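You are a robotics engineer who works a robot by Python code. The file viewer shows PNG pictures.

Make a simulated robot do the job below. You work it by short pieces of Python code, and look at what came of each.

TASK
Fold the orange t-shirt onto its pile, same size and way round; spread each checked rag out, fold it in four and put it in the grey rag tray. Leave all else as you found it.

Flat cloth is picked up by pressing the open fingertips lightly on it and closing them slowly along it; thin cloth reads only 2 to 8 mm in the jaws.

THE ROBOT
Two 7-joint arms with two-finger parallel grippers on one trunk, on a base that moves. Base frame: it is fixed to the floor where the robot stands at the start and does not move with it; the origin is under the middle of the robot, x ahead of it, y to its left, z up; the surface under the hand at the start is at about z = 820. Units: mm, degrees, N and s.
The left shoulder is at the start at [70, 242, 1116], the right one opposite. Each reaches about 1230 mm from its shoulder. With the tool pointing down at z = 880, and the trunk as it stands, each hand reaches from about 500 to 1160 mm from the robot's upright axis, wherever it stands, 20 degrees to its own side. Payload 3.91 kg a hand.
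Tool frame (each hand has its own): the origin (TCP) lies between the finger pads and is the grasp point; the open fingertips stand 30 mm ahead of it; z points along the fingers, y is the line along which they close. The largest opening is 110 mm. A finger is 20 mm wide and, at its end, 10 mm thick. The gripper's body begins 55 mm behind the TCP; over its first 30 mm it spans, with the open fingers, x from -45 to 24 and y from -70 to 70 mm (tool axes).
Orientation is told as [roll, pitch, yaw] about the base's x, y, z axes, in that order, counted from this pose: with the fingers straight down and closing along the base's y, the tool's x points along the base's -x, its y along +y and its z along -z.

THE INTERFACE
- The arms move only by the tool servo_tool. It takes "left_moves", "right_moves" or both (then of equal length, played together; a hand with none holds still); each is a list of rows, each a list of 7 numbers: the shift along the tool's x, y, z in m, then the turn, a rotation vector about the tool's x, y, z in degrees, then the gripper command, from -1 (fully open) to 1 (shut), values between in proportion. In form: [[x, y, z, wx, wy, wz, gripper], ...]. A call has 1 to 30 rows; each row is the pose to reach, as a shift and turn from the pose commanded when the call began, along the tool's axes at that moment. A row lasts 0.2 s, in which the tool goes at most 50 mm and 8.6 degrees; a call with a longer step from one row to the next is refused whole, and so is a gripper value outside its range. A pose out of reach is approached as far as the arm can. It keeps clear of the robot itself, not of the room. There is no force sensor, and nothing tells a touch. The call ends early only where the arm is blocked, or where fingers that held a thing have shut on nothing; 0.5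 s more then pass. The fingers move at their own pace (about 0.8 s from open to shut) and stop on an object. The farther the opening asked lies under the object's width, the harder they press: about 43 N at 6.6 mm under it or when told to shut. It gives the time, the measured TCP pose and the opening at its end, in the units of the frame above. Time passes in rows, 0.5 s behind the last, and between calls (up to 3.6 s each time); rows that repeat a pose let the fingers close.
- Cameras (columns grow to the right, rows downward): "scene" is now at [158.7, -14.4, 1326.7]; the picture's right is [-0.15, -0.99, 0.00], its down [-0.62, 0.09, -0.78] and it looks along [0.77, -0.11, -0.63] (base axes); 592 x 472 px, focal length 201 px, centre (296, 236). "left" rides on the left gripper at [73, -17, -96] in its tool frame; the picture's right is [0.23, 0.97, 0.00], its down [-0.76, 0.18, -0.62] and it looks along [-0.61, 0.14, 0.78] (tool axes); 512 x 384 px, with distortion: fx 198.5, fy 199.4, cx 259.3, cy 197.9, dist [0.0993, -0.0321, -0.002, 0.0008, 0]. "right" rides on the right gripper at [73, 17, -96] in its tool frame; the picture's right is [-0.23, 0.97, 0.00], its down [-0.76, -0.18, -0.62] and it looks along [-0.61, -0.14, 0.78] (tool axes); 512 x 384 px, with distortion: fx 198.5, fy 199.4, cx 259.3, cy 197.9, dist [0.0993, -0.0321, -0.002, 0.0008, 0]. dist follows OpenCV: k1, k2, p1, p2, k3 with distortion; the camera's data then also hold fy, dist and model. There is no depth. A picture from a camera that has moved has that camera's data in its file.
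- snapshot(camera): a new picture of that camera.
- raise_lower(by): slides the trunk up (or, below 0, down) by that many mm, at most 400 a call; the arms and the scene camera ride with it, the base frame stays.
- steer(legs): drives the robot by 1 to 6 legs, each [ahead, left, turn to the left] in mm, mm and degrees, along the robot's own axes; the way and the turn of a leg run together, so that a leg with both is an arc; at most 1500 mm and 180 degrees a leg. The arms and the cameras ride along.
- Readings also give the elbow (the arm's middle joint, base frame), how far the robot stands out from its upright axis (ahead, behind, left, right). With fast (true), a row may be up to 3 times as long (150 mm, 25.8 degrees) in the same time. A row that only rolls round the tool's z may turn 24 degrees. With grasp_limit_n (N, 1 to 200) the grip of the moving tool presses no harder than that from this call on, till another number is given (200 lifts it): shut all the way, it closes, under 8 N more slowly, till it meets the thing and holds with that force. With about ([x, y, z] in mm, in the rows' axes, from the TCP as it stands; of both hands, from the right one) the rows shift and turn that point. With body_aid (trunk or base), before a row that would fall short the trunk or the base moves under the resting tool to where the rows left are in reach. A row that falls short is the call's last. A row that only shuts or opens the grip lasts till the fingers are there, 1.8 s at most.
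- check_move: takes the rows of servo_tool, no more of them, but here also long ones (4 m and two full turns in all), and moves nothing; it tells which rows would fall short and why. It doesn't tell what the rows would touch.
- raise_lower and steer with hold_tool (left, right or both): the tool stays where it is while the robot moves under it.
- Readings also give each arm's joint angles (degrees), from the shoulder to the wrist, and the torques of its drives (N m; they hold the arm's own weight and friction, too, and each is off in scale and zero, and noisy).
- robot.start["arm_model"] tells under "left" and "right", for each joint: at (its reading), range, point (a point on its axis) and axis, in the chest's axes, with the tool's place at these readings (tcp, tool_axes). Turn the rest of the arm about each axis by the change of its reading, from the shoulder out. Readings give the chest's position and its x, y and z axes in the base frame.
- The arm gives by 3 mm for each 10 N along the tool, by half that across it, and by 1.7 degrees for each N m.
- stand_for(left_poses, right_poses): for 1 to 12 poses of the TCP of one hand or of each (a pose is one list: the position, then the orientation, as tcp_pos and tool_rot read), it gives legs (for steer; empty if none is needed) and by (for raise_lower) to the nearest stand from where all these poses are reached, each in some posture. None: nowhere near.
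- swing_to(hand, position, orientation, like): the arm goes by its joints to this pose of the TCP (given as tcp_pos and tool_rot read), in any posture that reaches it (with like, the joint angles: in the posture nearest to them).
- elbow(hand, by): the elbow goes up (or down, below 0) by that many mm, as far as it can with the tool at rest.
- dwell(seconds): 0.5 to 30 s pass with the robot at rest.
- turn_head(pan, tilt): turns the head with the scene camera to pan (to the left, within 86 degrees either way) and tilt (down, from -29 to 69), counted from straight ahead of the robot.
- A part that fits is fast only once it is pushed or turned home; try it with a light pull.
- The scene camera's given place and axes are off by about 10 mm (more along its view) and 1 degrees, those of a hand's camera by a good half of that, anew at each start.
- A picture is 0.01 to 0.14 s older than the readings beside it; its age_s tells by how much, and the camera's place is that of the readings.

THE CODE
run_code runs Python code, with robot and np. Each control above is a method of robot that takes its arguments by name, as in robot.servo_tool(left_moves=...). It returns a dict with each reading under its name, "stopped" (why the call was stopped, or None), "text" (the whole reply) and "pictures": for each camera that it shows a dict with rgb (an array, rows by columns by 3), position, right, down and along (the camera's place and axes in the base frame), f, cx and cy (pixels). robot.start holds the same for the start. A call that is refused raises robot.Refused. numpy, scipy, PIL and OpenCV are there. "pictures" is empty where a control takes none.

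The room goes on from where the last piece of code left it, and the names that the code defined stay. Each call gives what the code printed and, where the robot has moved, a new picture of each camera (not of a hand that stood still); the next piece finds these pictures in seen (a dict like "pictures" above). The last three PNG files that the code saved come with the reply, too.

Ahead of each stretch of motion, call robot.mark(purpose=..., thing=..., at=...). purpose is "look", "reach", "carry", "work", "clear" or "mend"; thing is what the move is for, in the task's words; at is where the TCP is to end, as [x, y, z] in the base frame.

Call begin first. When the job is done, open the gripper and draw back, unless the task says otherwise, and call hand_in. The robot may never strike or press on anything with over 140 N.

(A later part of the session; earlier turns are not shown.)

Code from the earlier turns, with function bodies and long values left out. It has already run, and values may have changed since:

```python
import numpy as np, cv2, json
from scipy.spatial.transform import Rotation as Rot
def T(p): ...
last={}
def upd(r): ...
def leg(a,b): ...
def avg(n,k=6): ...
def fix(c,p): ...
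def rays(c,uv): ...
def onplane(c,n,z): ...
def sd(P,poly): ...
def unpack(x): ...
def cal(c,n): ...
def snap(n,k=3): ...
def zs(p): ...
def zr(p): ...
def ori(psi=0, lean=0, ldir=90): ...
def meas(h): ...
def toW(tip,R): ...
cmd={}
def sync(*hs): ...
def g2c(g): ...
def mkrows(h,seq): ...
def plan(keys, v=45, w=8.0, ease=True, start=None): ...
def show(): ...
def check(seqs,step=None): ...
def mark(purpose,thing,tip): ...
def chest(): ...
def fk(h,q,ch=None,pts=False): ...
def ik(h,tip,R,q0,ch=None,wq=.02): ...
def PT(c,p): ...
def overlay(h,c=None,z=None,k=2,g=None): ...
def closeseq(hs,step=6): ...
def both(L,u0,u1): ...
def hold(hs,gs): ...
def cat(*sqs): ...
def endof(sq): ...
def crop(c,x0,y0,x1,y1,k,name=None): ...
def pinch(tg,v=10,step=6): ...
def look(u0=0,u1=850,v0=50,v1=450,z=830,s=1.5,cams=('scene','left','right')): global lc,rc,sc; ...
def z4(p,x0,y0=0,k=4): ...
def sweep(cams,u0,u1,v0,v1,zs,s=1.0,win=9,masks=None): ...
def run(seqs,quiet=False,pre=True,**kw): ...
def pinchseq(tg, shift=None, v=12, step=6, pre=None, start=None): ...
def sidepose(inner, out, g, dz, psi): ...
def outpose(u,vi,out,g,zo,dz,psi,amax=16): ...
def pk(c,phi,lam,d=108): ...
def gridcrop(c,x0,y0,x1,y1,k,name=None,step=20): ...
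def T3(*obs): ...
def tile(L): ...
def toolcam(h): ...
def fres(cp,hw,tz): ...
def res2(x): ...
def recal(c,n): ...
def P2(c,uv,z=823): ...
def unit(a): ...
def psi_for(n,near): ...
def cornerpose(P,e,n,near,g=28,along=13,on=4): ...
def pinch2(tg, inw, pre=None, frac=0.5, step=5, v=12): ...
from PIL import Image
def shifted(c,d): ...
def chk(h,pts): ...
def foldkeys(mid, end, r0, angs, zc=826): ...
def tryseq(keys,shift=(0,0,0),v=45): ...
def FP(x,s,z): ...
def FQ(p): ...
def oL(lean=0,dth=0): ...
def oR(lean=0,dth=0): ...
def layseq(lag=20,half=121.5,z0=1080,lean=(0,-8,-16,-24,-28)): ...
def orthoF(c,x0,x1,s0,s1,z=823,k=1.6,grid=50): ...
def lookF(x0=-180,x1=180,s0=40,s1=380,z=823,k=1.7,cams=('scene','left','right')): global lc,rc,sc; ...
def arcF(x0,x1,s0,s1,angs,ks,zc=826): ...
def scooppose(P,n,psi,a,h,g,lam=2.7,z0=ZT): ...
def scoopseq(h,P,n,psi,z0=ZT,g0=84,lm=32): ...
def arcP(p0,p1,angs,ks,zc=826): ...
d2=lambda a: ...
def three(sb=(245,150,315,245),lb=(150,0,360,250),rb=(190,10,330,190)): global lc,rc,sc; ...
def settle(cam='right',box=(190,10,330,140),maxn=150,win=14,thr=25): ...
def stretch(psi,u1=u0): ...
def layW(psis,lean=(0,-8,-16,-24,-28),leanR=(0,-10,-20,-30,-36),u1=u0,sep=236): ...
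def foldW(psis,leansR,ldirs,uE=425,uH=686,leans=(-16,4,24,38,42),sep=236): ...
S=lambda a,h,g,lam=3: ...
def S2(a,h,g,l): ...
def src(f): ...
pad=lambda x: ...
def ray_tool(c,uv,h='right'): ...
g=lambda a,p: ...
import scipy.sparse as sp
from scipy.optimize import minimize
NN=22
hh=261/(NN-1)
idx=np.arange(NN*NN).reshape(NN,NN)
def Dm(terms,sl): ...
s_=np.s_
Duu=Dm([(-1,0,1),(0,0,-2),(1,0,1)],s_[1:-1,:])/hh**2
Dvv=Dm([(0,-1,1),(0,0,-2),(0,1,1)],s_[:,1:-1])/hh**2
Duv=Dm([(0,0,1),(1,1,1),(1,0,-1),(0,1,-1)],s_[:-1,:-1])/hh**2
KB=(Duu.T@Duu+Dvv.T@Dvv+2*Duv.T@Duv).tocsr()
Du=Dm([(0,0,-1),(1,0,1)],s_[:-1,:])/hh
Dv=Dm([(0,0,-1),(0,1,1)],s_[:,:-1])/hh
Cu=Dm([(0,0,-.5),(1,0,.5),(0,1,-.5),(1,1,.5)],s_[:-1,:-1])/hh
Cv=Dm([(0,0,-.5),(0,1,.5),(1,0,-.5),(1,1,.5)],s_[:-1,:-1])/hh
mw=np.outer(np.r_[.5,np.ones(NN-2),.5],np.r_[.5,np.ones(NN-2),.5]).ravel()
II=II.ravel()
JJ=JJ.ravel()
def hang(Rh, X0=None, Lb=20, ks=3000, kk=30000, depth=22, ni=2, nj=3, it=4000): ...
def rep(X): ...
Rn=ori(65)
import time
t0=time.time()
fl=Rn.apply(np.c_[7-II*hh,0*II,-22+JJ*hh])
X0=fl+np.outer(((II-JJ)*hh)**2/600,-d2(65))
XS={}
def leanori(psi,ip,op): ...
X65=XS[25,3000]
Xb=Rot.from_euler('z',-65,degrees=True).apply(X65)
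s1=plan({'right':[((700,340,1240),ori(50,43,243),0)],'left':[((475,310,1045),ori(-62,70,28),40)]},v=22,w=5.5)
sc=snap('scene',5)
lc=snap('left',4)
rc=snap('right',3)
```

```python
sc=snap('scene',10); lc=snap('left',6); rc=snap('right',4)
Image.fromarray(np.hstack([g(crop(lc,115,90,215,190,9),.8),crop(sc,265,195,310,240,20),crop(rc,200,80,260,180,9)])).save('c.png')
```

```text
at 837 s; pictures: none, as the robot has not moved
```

View /workdir/runs/start0/c.png

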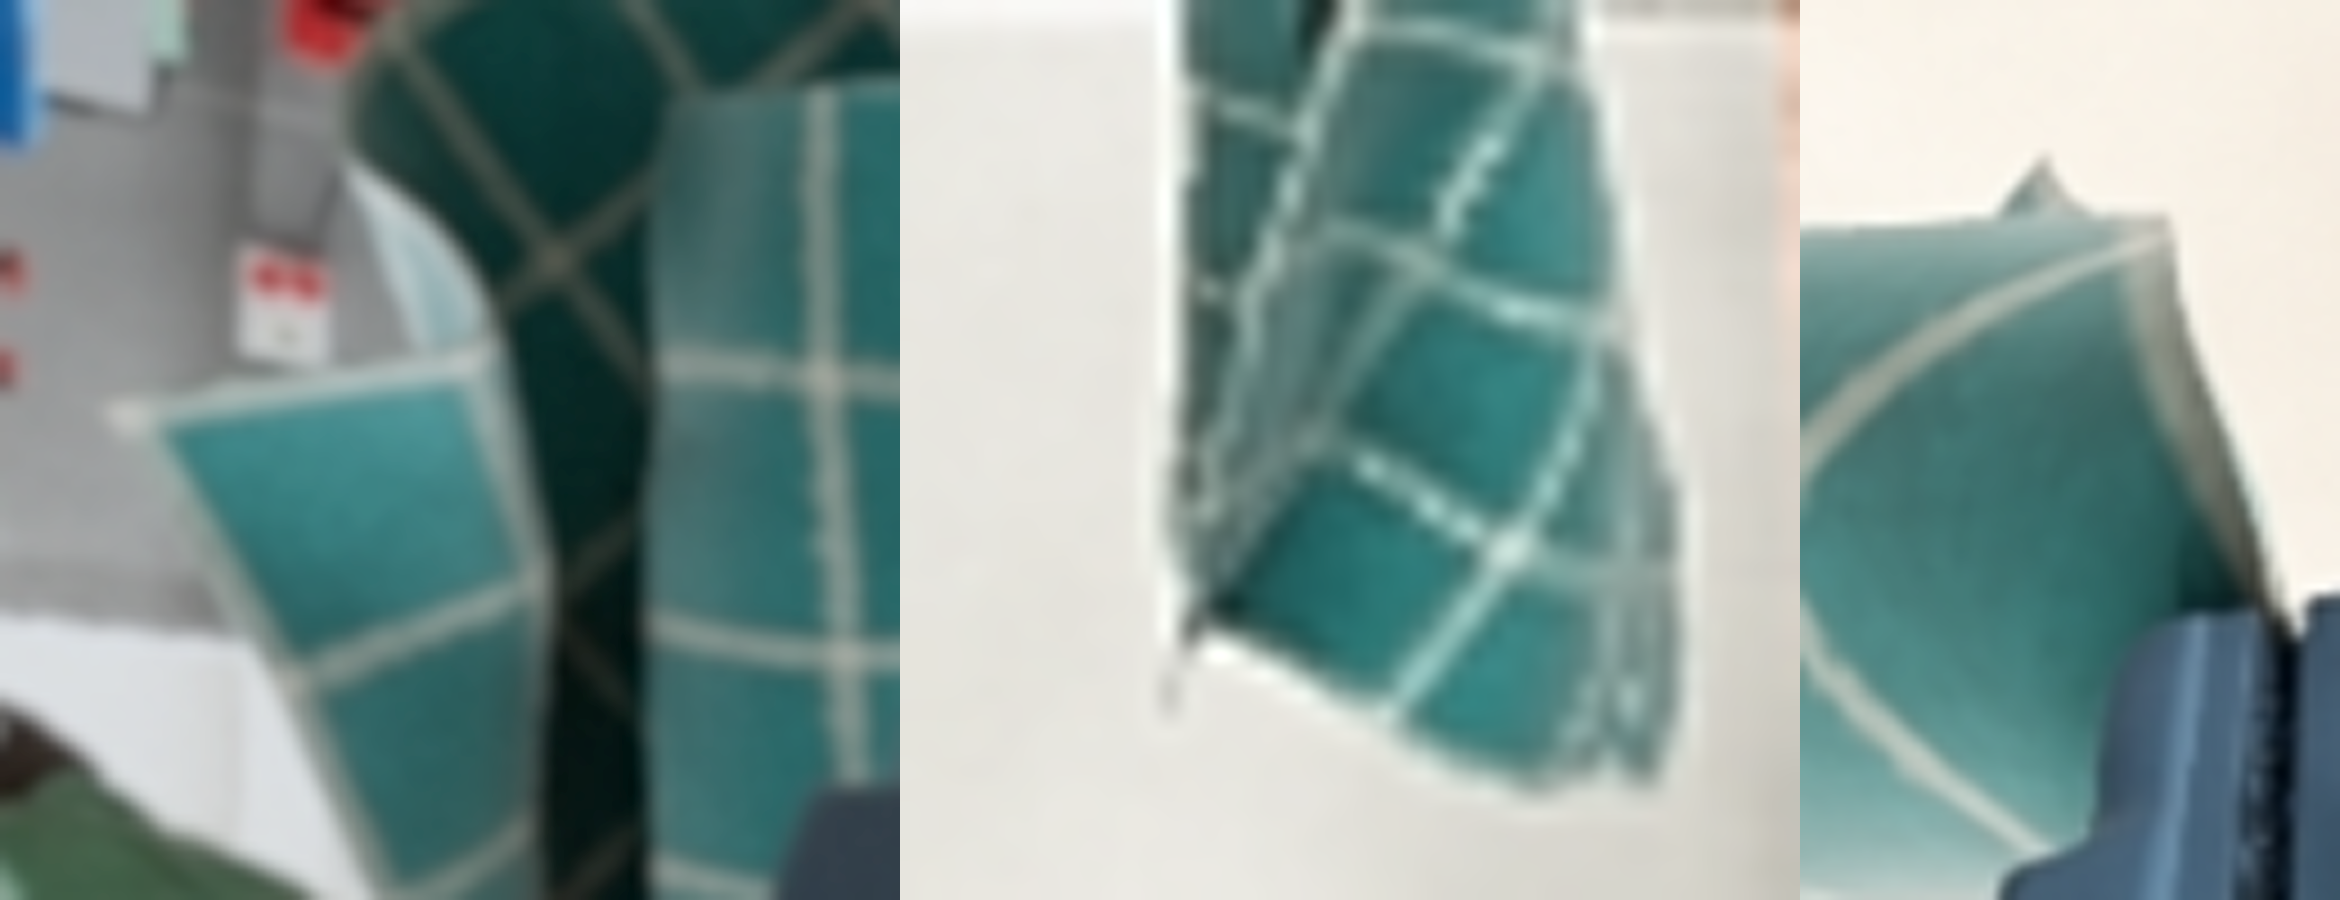

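```python
CB=T3((sc,(277.9,230.2)),(lc,(126.2,134.2)),(rc,(226.7,97))); print(CB)
print('bottom1',T3((sc,(279.7,225.6)),(lc,(169,127.6))))
print('hem1',T3((sc,(279.7,220.5)),(lc,(146.2,166.2))))
print(src(layseq)[:2200]); print(src(arcF)[:900])
```

```text
(array([ 666.3,  236.7, 1061.4]), array([2. , 2.1, 1.3]))
bottom1 (array([ 670.1,  280.8, 1041.5]), array([0.7, 0.7]))
hem1 (array([ 673.9,  256.1, 1096.6]), array([2.1, 2.1]))
10 z0 BTUPLE 86 z0 62 OP:- BTUPLE 178 z0 155 OP:- BTUPLE (248, 858) (325, 840) BLIST =:P BLIST (0, 0.3, 0.6, 0.85, 1) LIST_EXTEND =:k plan + NULL zip + NULL _:P, lean CALL GET_ITER _AND_CLEAR:s _AND_CLEAR:z _AND_CLEAR:l BLIST GET_ITER FOR_ITER:to L2 UNPACK_SEQUENCE UNPACK_SEQUENCE =_=:s, z =:l FP + NULL half UNARY_NEGATIVE _:s, z CALL oL + NULL l CALL None BTUPLE LIST_APPEND JUMP_BACKWARD:to L1 END_FOR POP_TOP =:l =:z =:s zip + NULL _:P, lean k CALL GET_ITER _AND_CLEAR:s _AND_CLEAR:z _AND_CLEAR:l _AND_CLEAR:q BLIST GET_ITER FOR_ITER:to L4 UNPACK_SEQUENCE UNPACK_SEQUENCE =_=:s, z =_=:l, q FP + NULL _:half, s _:lag, q OP:* OP:- _:z, lag 1 q OP:- OP:* OP:- CALL oR + NULL l CALL None BTUPLE LIST_APPEND JUMP_BACKWARD:to L3 END_FOR POP_TOP =:q =:l =:z =:s ('left', 'right') B_KEY_MAP BLIST (36, 36, 36, 32, 26) LIST_EXTEND ('v',) CALL_KW RETURN_VALUE POP_TOP =:l =:z =:s RERAISE POP_TOP =:q =:l =:z =:s RERAISE
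_:s0, s1 OP:+ 2 OP:/ =_:c, s0 s1 OP:- 2 OP:/ =:r zip + NULL _:angs, ks CALL GET_ITER _AND_CLEAR:a _AND_CLEAR:k BLIST GET_ITER FOR_ITER:to L2 UNPACK_SEQUENCE =_=:a, k FP + NULL _:x0, x1 x0 OP:- a OP:* 180 OP:/ OP:+ _:c, r k OP:* np .:cos + NULL|self np .:radians + NULL|self a CALL CALL OP:* OP:+ _:zc, r k OP:* np .:sin + NULL|self np .:radians + NULL|self a CALL CALL OP:* OP:+ CALL LIST_APPEND JUMP_BACKWARD:to L1 END_FOR POP_TOP =:k =:a RETURN_VALUE POP_TOP =:k =:a RERAISE
at 837 s; pictures: none, as the robot has not moved
```

```python
rel=Rot.from_euler('z',-30,degrees=True).apply(CB[0]-meas('right')[0]); Bp=np.array([700,400,1240.])+rel
RL=ori(-38,66,52); pre=Bp-RL.apply([8,0,60]); print(Bp,pre)
s1=plan({'right':[((700,400,1240),ori(20,43,213),0)],'left':[(pre,RL,40)]},v=16,w=4)
print(check(s1)['text'])
mark('reach','teal checked rag',pre)
run(s1)
upd(robot.dwell(seconds=1))
print(T(last['right_elbow']),T(last['left_elbow']))
sc=snap('scene',8); lc=snap('left',5); rc=snap('right',3)
Image.fromarray(np.hstack([crop(sc,250,180,310,240,15),g(crop(lc,190,60,340,210,6),.8),crop(rc,200,80,260,180,9)])).save('b.png')
```

```text
[ 618.7  329.7 1060.4] [ 587.   289.1 1092.1]
10 rows: every row is in reach
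every row is in reach
10 rows
left tip [ 587.7  288.7 1091.9] err [ 0.7 -0.4 -0.2] ang 0.2 gap 39.6 q [ 47  62 -71 134  12 -37  57] tq [23.91, 17.69, 19.26, 9.83]
right tip [ 701.1  397.9 1241. ] err [ 1.1 -2.1  1. ] ang 0.2 gap 1.6 q [ 76  31 -68  90 116 -85  39] tq [57.11, 3.35, 22.17, 7.9]
t 839.0 chest z 1401.2 base [ 725.1 -380.3   90.2]
[1210.  164. 1297.] [  16.2  -98.4 1218. ]
at 843 s; pictures: scene, right, left
```

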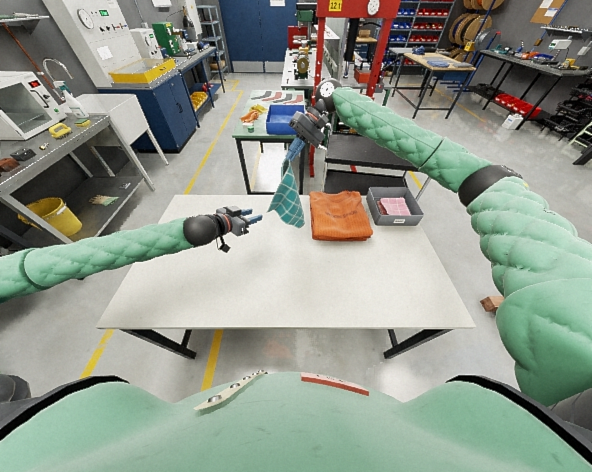

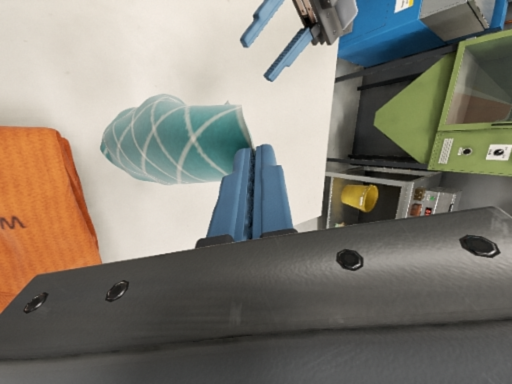

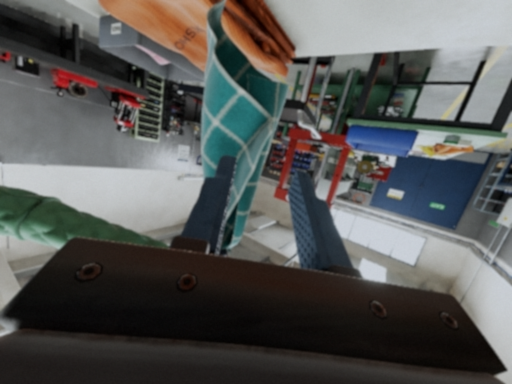

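View /workdir/runs/start0/b.png

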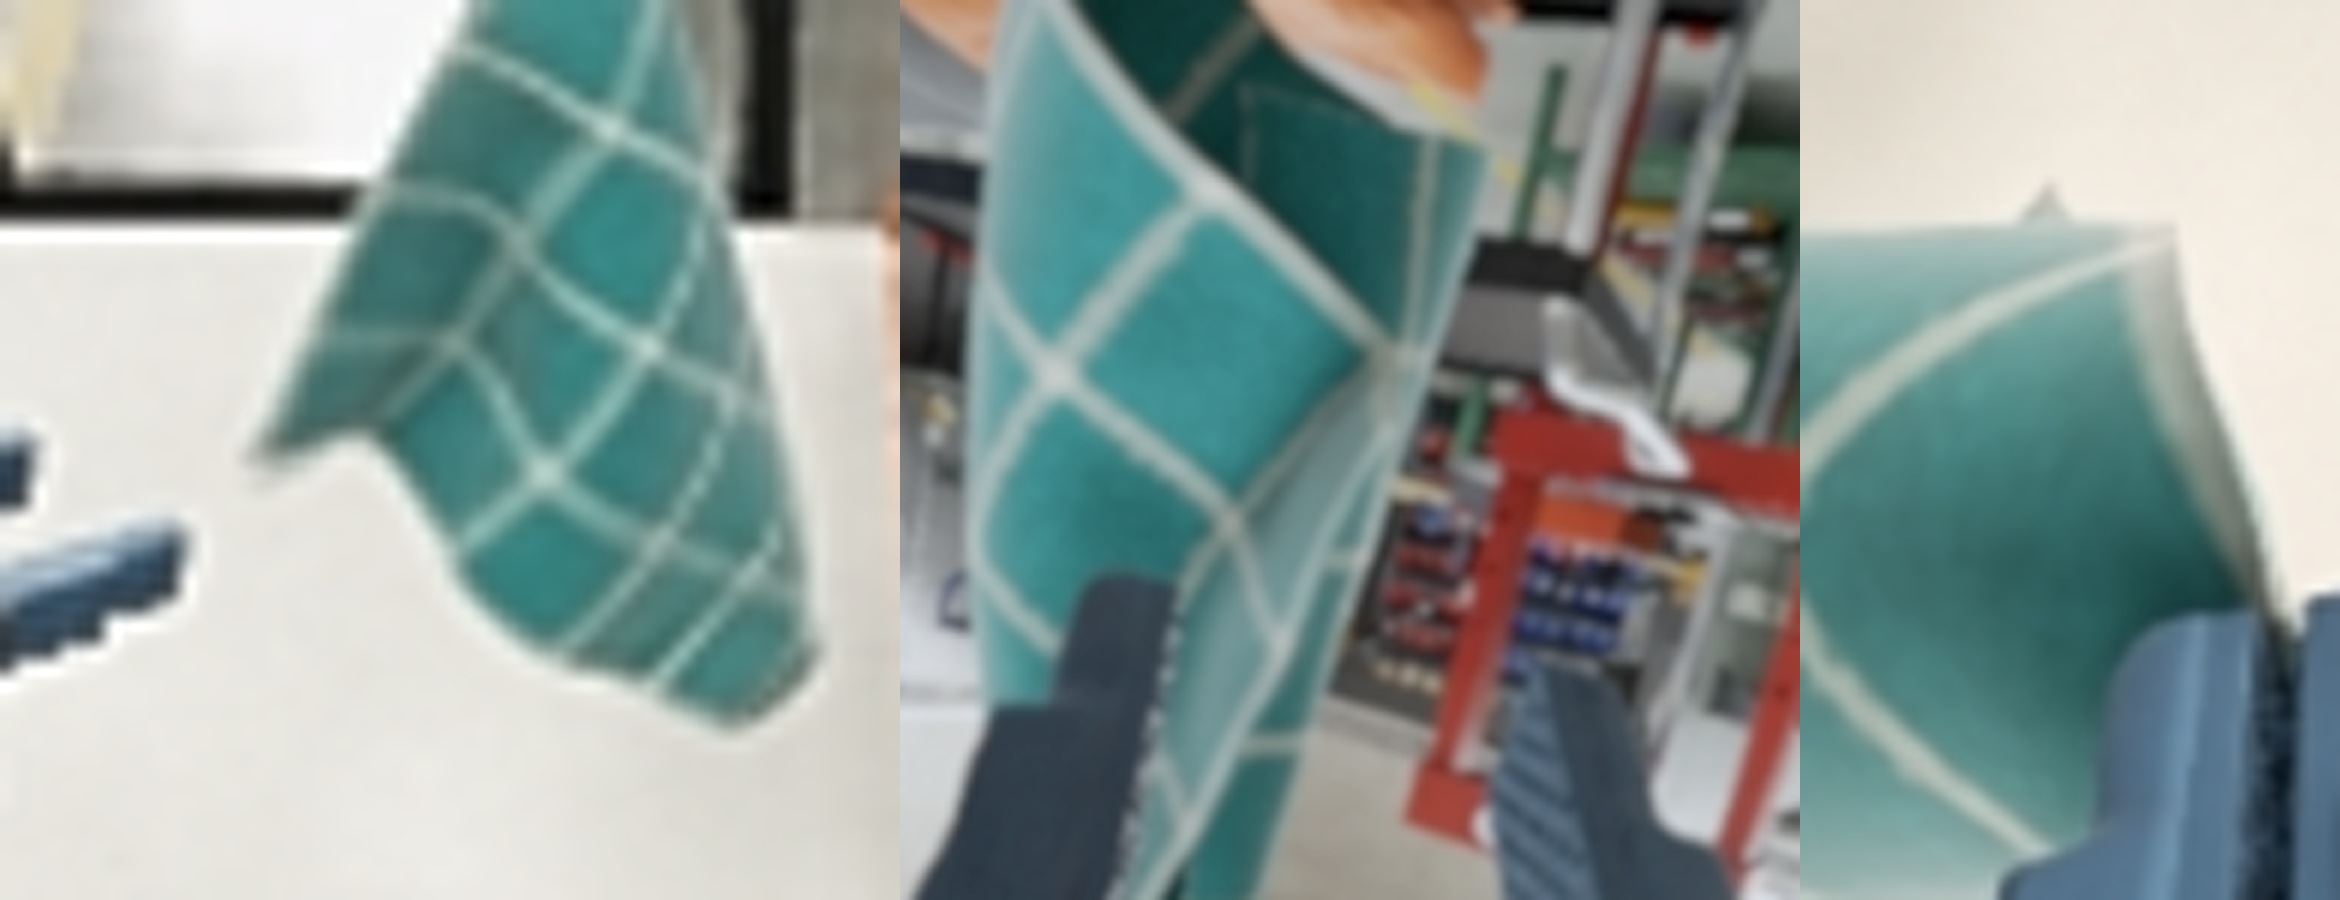

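```python
CB=T3((sc,(266.2,210.5)),(lc,(273.7,120.3)),(rc,(227.3,99.8))); print(CB, T3((lc,(273.7,120.3)),(rc,(227.3,99.8))), T3((lc,(273.7,120.3)),(sc,(266.2,210.5))))
t,R=meas('left')[:2]
b1=T3((sc,(274.2,207.8)),(lc,(269.5,117.5))); h1=T3((sc,(271,202.3)),(lc,(252.5,166.5)))
for nm,p in (('B',CB[0]),('b1',b1[0]),('h1',h1[0])): print(nm,p,R.inv().apply(p-t))
print(b1[1],h1[1])
```

```text
(array([ 615.8,  335.2, 1056.5]), array([6.8, 5.8, 4.1])) (array([ 612.5,  330. , 1051.5]), array([0.3, 0.3])) (array([ 617.8,  344.9, 1052.1]), array([4.3, 4.3]))
B [ 615.8  335.2 1056.5] [10.6  6.2 63.6]
b1 [ 644.6  374.6 1043. ] [  3.2   7.8 113.7]
h1 [ 637.3  348.1 1096.4] [-35.4  -2.7  68.8]
[1.2 1.2] [0.3 0.3]
at 843 s; pictures: none, as the robot has not moved
```

```python
Bc=np.array([614.5,331.5,1054.]); RL=cmd['left'][1]
tp=Bc-RL.apply([8,0,8])
mark('reach','teal checked rag',Bc-RL.apply([8,0,-12.5]))
run(plan({'left':[(tp,RL,34)]},v=18))
sc=snap('scene',8); lc=snap('left',5); rc=snap('right',4)
Image.fromarray(np.hstack([crop(sc,250,190,290,230,22)[:880],g(crop(lc,210,90,320,200,8),.8),crop(rc,200,60,288,148,10)])).save('c.png')
```

```text
5 rows
left tip [ 612.6  328.  1064.6] err [ 0.6 -0.4  0.1] ang 0.2 gap 33.6 q [ 47  57 -72 128  12 -36  56] tq [27.85, 15.52, 20.18, 10.96]
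right tip [ 701.1  398.3 1241.5] err [ 1.1 -1.7  1.5] ang 0.3 gap 1.6 q [ 76  31 -68  90 116 -85  39] tq [57.16, 2.74, 22.39, 7.84]
t 844.4 chest z 1401.2 base [ 725.1 -380.3   90.2]
at 844 s; pictures: scene, left
```

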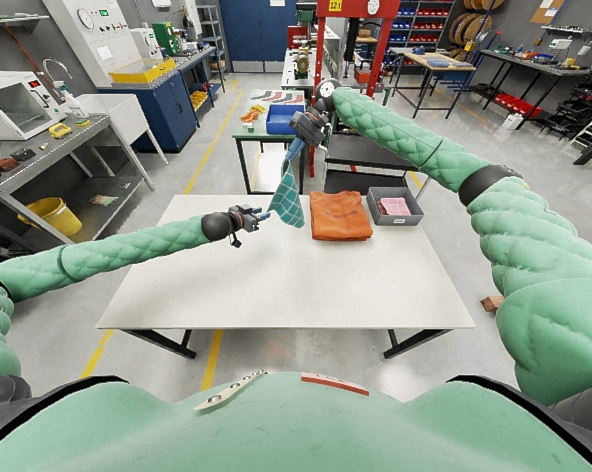

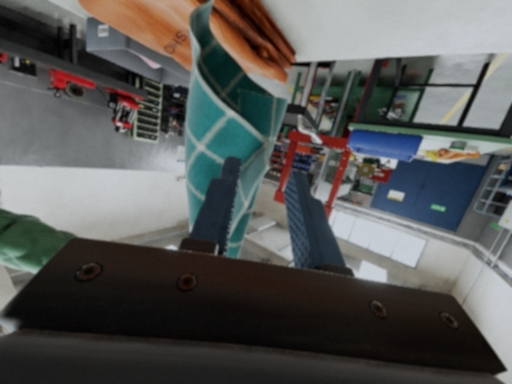

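View /workdir/runs/start0/c.png

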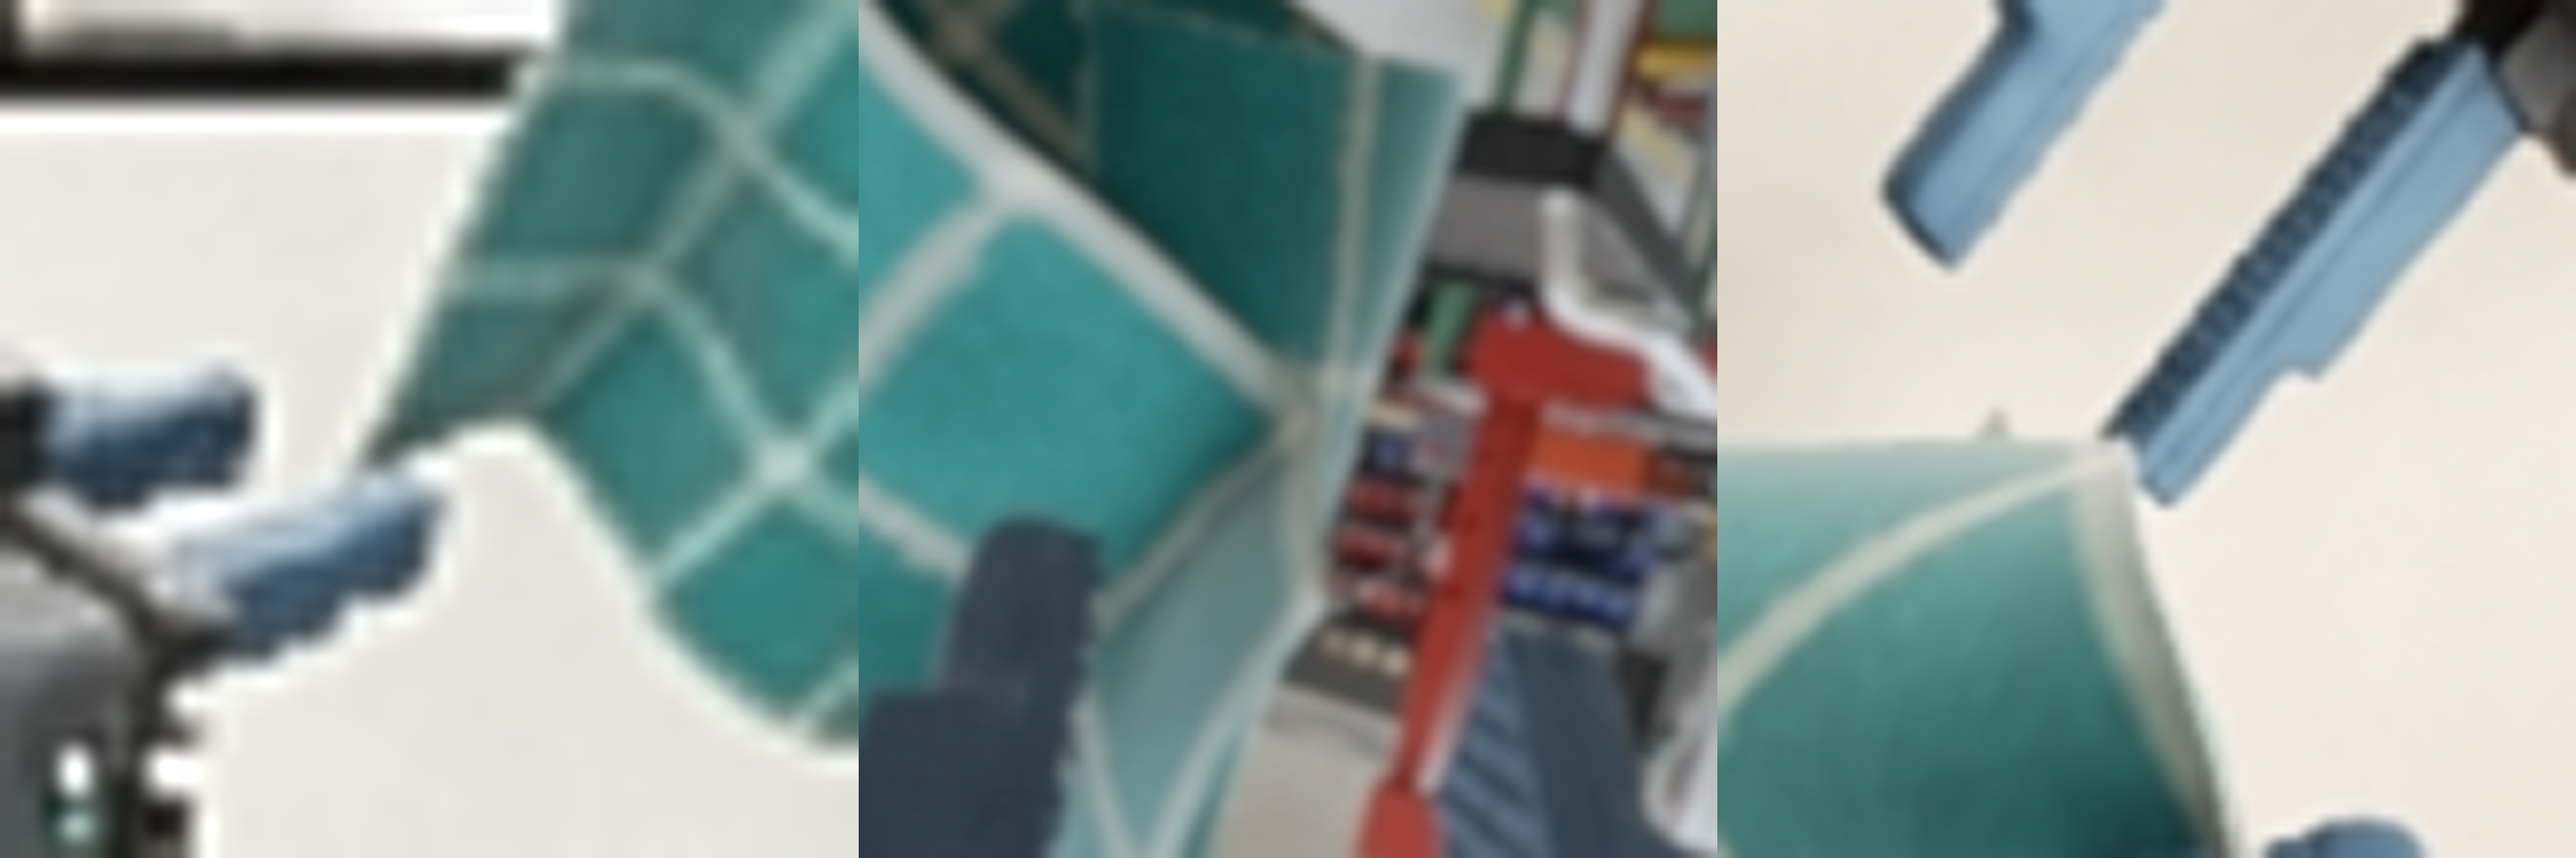

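```python
CB=T3((lc,(269.2,166.3)),(rc,(228.4,101.5))); print(CB)
t,R=meas('left')[:2]; print(R.inv().apply(CB[0]-t))
C2=T3((lc,(269.2,166.3)),(sc,(266.0,211.3))); print(C2,R.inv().apply(C2[0]-t))
# right camera's view of the left fingertips as a check of the calibration
for p in [(-10,-17,0),(-10,17,0),(-10,-27,0),(-10,27,0)]:
    q=PT(rc,t+R.apply(p)); print(p,q,((q[0]+.5-200)*10+1760)*.976,(q[1]+.5-60)*10*.976)
```

```text
(array([ 613.6,  334. , 1059.5]), array([1.3, 1.3]))
[2.5 3.  7. ]
(array([ 615.3,  338.1, 1059.8]), array([0.9, 0.9])) [ 0.5  4.1 10.7]
(-10, -17, 0) [224.3  88.2] 1959.882601411843 280.0425747904725
(-10, 17, 0) [241.4 107.4] 2126.705341071214 467.6994844471711
(-10, -27, 0) [218.7  81.8] 1904.9827414896192 218.06043945550482
(-10, 27, 0) [245.9 112.5] 2170.728163432816 517.0017862106176
at 844 s; pictures: none, as the robot has not moved
```

```python
RL=cmd['left'][1]; tp=cmd['left'][0]+RL.apply([-5.5,2.5,20.5]); t0_=cmd['left'][0]
run({'left':[((t0_+tp)/2,RL,34),(tp,RL,30),(tp,RL,14),(tp,RL,0),(tp,RL,0)]})
sc=snap('scene',6); lc=snap('left',4); rc=snap('right',4)
Image.fromarray(np.hstack([crop(sc,250,190,290,230,20),g(crop(lc,210,100,320,200,8),.8),crop(rc,200,60,280,140,10)])).save('b.png')
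```

```text
5 rows
left tip [ 623.4  346.1 1061.3] err [ 0.5 -0.3  0. ] ang 0.3 gap 1.6 q [ 49  55 -73 125  12 -36  55] tq [29.03, 13.93, 20.59, 10.66]
right tip [ 701.1  398.4 1241.5] err [ 1.1 -1.6  1.5] ang 0.3 gap 1.6 q [ 76  31 -68  90 116 -86  39] tq [56.98, 3.48, 22.36, 7.44]
t 846.3 chest z 1400.1 base [ 725.1 -380.2   90.2]
at 847 s; pictures: scene, left
```

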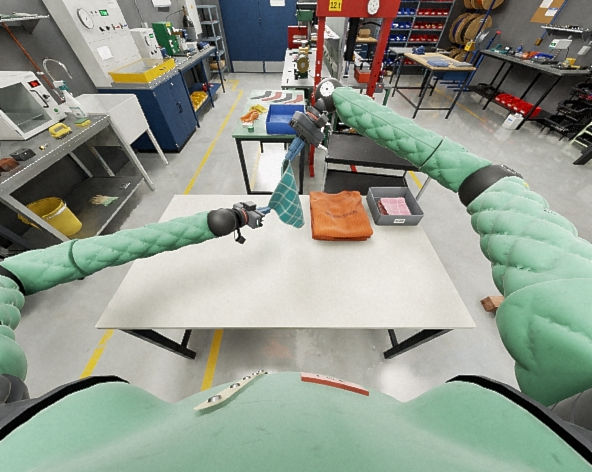

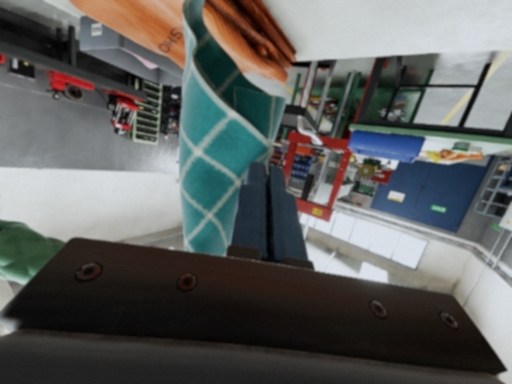

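View /workdir/runs/start0/b.png

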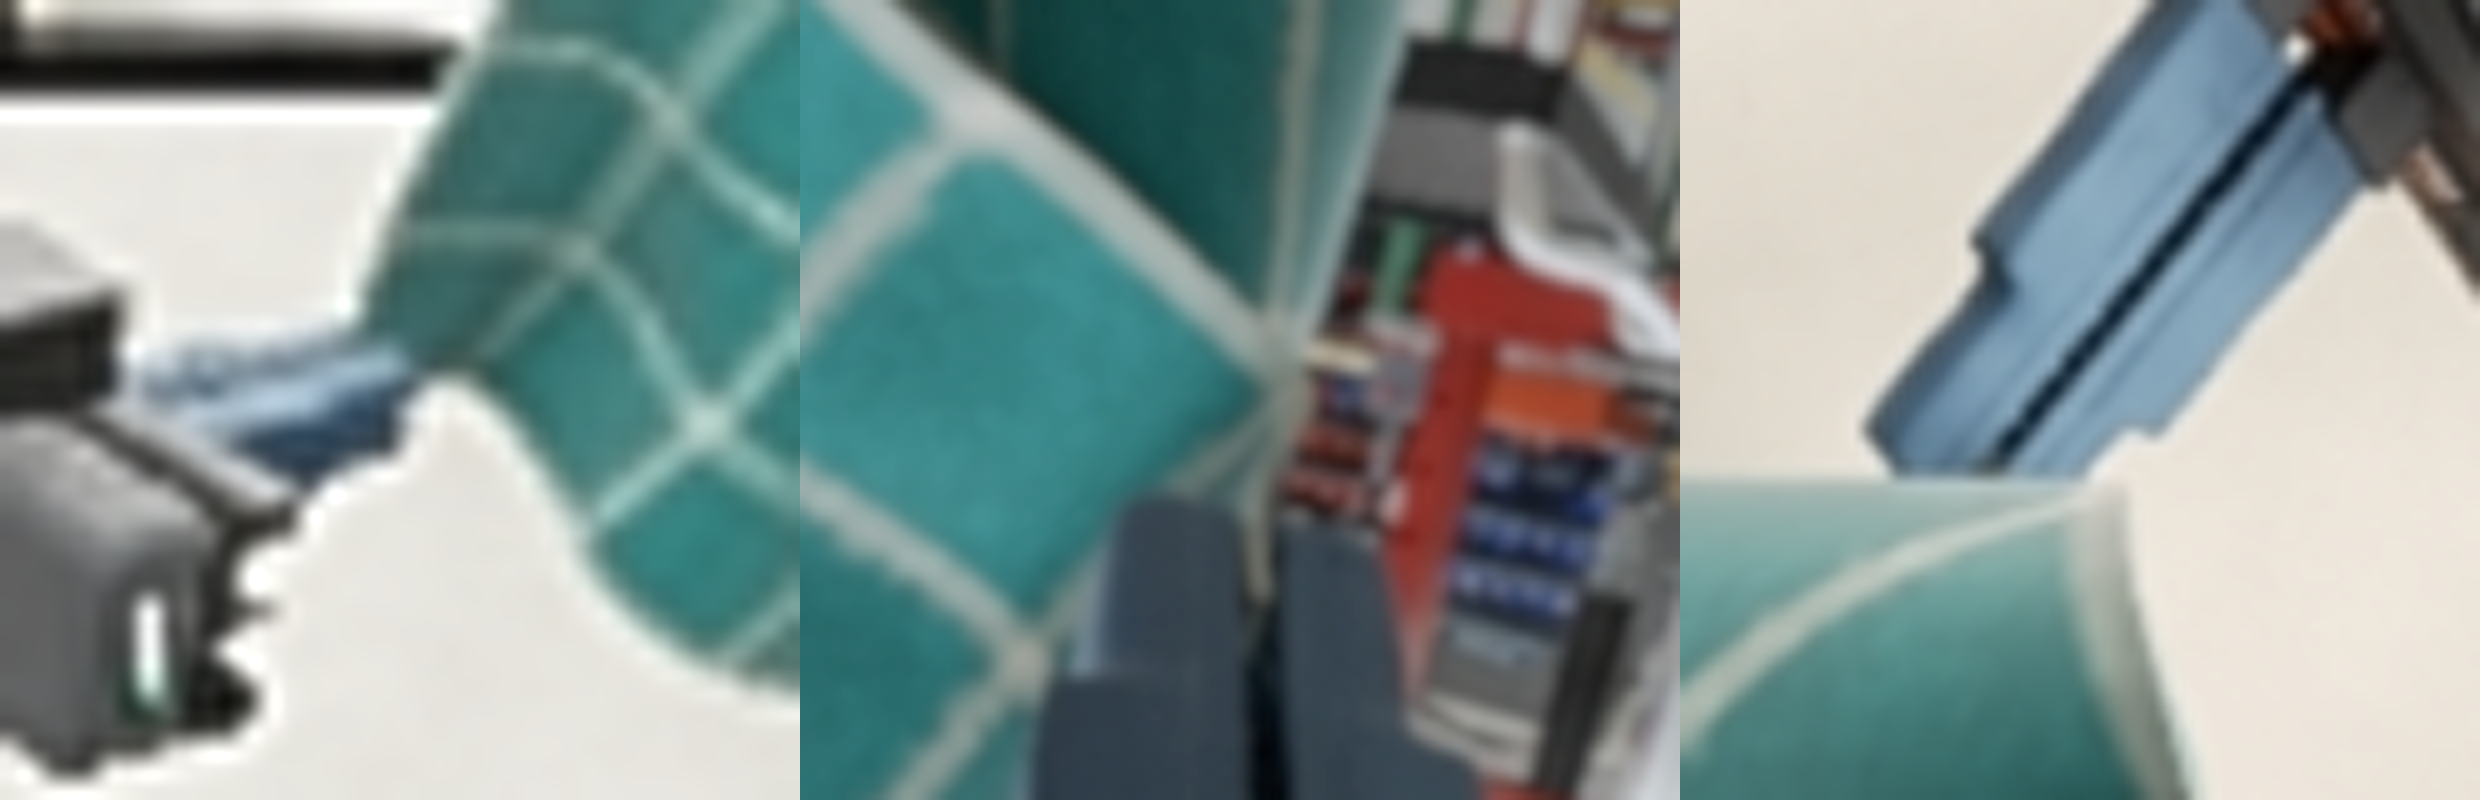

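```python
hf=110
s1=plan({'left':[((605,315,1062),ori(-55,56,35),0),((490,265,1080),ori(-85,32,5),0),(FP(-hf,0,1104)+[25,10,0],ori(-105,8,-15),0),(FP(-hf,0,1108),oL(0),0)],
         'right':[((690,365,1234),ori(5,40,205),0),((645,275,1205),ori(-30,33,190),0),(FP(hf,0,1127)+[10,25,0],ori(-56,27,175),0),(FP(hf,0,1106),ori(-62,25,168),0)]},v=28,w=6.5)
print([round(np.linalg.norm(a[0]-b[0])) for a,b in zip(s1['left'],s1['right'])])
print(check(s1)['text'])
mark('work','teal checked rag',FP(hf,0,1106))
run(s1)
print(T(last['right_elbow']),T(last['left_elbow']))
sc=snap('scene',6); lc=snap('left',3); rc=snap('right',3)
Image.fromarray(crop(sc,170,195,290,315,8)).save('c.png')
```

```text
[201, 200, 199, 198, 197, 196, 197, 198, 199, 199, 196, 192, 192, 195, 204, 216, 220]
17 rows: every row is in reach
every row is in reach
17 rows
left tip [ 382.6  232.7 1107.9] err [ 1.   0.  -0.1] ang 0.3 gap 1.6 q [ 105   67 -116  125   88  -76  -52] tq [28.3, -6.57, 21.51, 1.36]
right tip [ 589.9  155.9 1107.6] err [ 1.5 -1.4  1.6] ang 0.3 gap 1.6 q [ 78  28 -89 128  68 -69 163] tq [46.07, 2.22, 20.01, 7.96]
t 851.0 chest z 1400.6 base [ 725.1 -380.2   90.2]
[1183.2  176.8 1296. ] [  -3.8  -71.7 1450. ]
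at 855 s; pictures: scene, right, left, c.png
```

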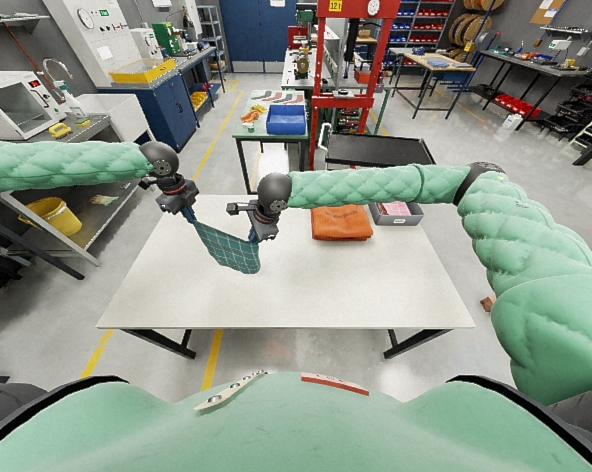

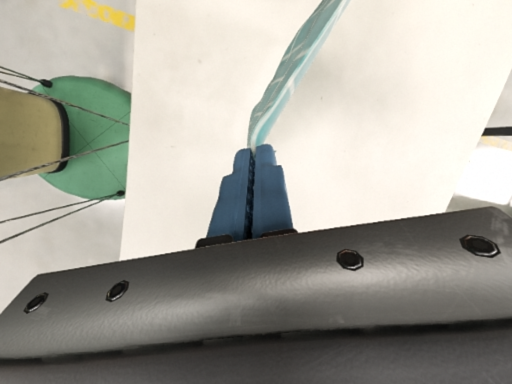

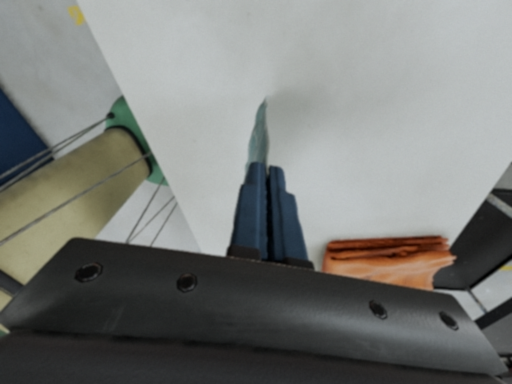

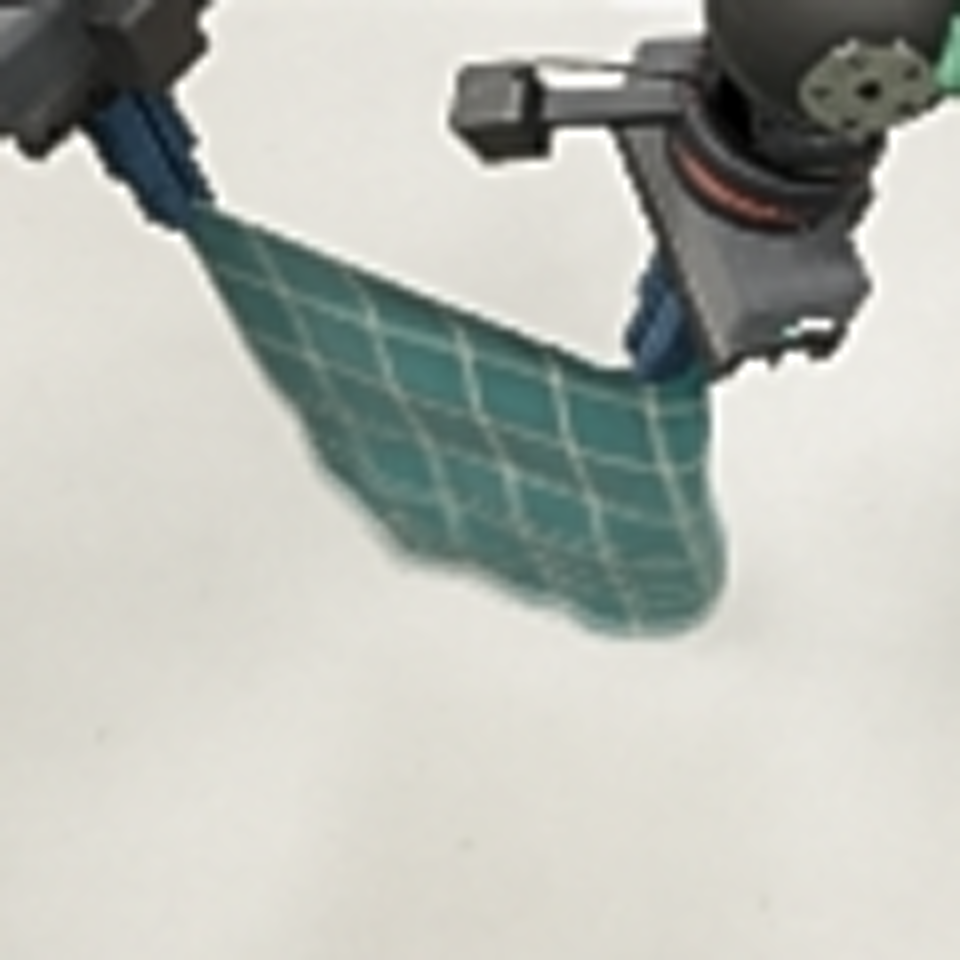

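```python
sc=snap('scene',12); rc=snap('right',5); lc=snap('left',4)
for uv in [(397,553),(450,567),(530,598),(575,622),(637,637),(690,630),(722,590),(726,540)]:
    print(uv,FQ(P2(sc,(170+uv[0]/8-.5,195+uv[1]/8-.5),856)))
for uv in [(255,230),(357,275),(455,318),(552,357),(645,385)]:
    p=[FQ(P2(sc,(170+uv[0]/8-.5,195+uv[1]/8-.5),z)) for z in (1090,1120)]; k=-p[0][1]/(p[1][1]-p[0][1]); print('top',p[0]+(p[1]-p[0])*k)
Image.fromarray(np.hstack([g(crop(rc,235,0,365,170,6),1.6),g(crop(sc,225,225,276,276,20),.8)])).save('b.png')
```

```text
(397, 553) [-86.4  -1.2]
(450, 567) [-55.    1.3]
(530, 598) [-5.2 -0.3]
(575, 622) [24.3 -4.5]
(637, 637) [58.8 -1. ]
(690, 630) [82.5 12.3]
(722, 590) [87.3 39.6]
(726, 540) [75.2 68.4]
top [-71.3   0. ]
top [-25.1   0. ]
top [18.9  0. ]
top [62.8  0. ]
top [105.6   0. ]
at 855 s; pictures: b.png
```

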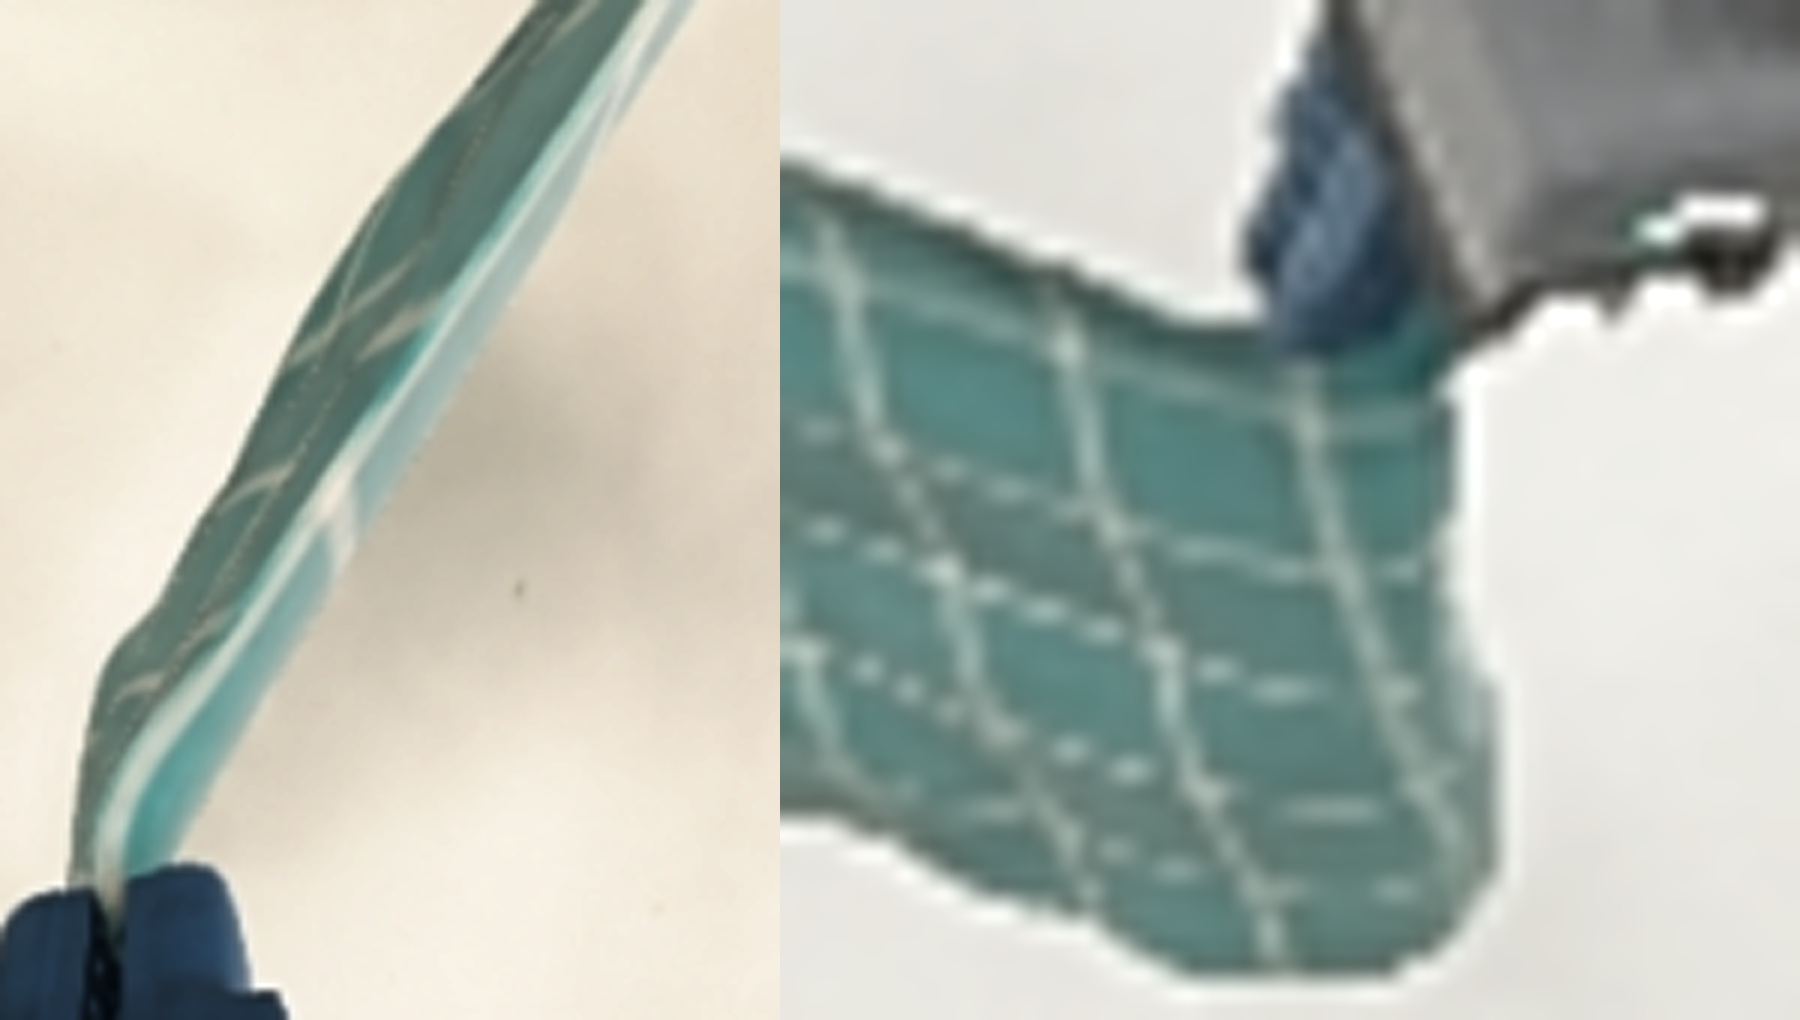

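View /workdir/runs/start0/b.png

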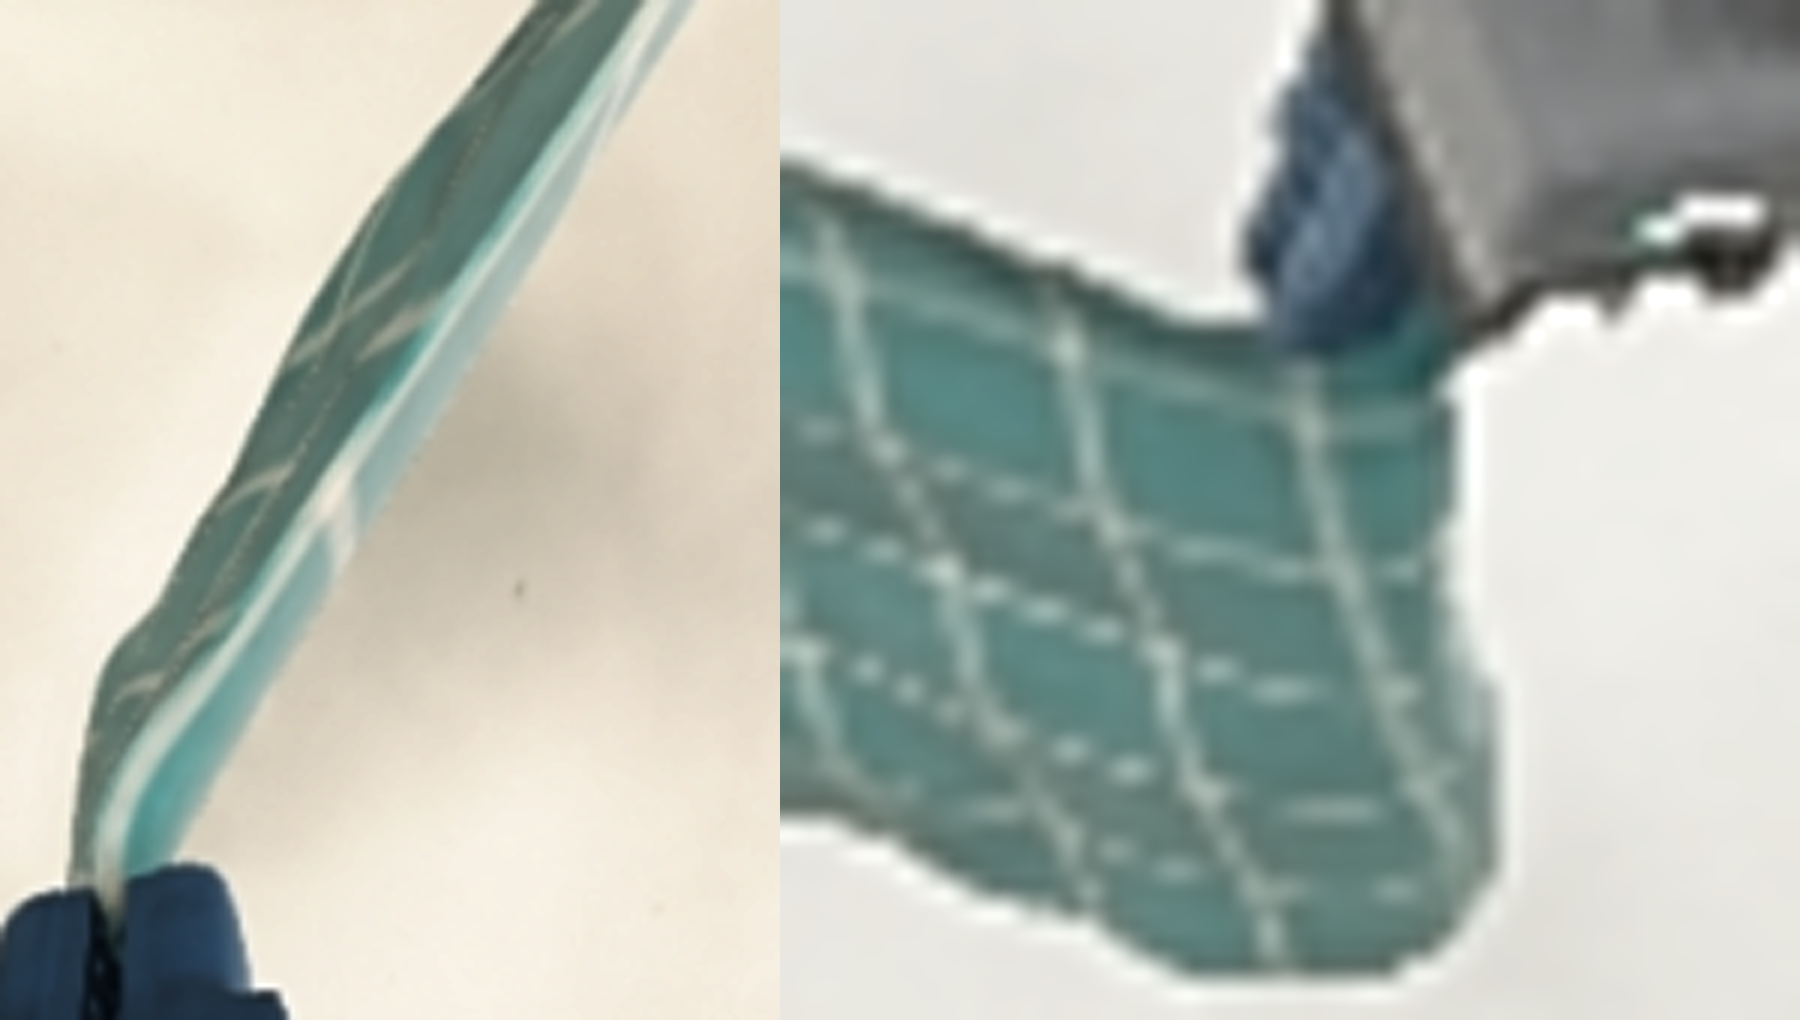

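```python
PL=[(160,1110),(310,1108),(326,1082),(250,1018),(158,925),(88,858),(12,841)]
LL=[0,0,2,8,16,24,28]
RR=[ori(-66,32,168),ori(-66,38,165),ori(-62,38,162),ori(-54,38,155),ori(-44,37,148),ori(-38,36,143),ori(-35,35,140)]
dz=[2,4,4,3,2,0,0]; ds=[0,0,0,-1,-3,-4,-5]
s1=plan({'left':[(FP(-110,s,z),oL(l),0) for (s,z),l in zip(PL,LL)],
         'right':[(FP(110,s+b,z+a),R_,0) for (s,z),R_,a,b in zip(PL,RR,dz,ds)]},v=[40,36,18,34,36,32,26])
print(len(s1['left']),check(s1)['text'])
mark('work','teal checked rag',FP(110,7,841))
run(s1)
print(T(last['right_elbow']),T(last['left_elbow']))
lookF(-170,190,-30,310,k=2.0)
```

```text
25 rows: every row is in reach
25 every row is in reach
25 rows
left tip [387.3 242.4 840.9] err [ 1.6 -1.5 -0.1] ang 0.3 gap 1.6 q [  74   66 -117  120   30  -41  -27] tq [26.41, 10.03, 18.54, 6.41]
right tip [590.8 161.5 842.6] err [-0.  -2.4  1.6] ang 0.3 gap 1.6 q [ 53  28 -98 118  21 -61 138] tq [37.49, 3.51, 16.78, 15.07]
t 860.9 chest z 1401.3 base [ 725.1 -380.2   90.2]
[1186.1   83.2 1099.9] [  -2.   -78.2 1318. ]
at 861 s; pictures: scene, right, left
```

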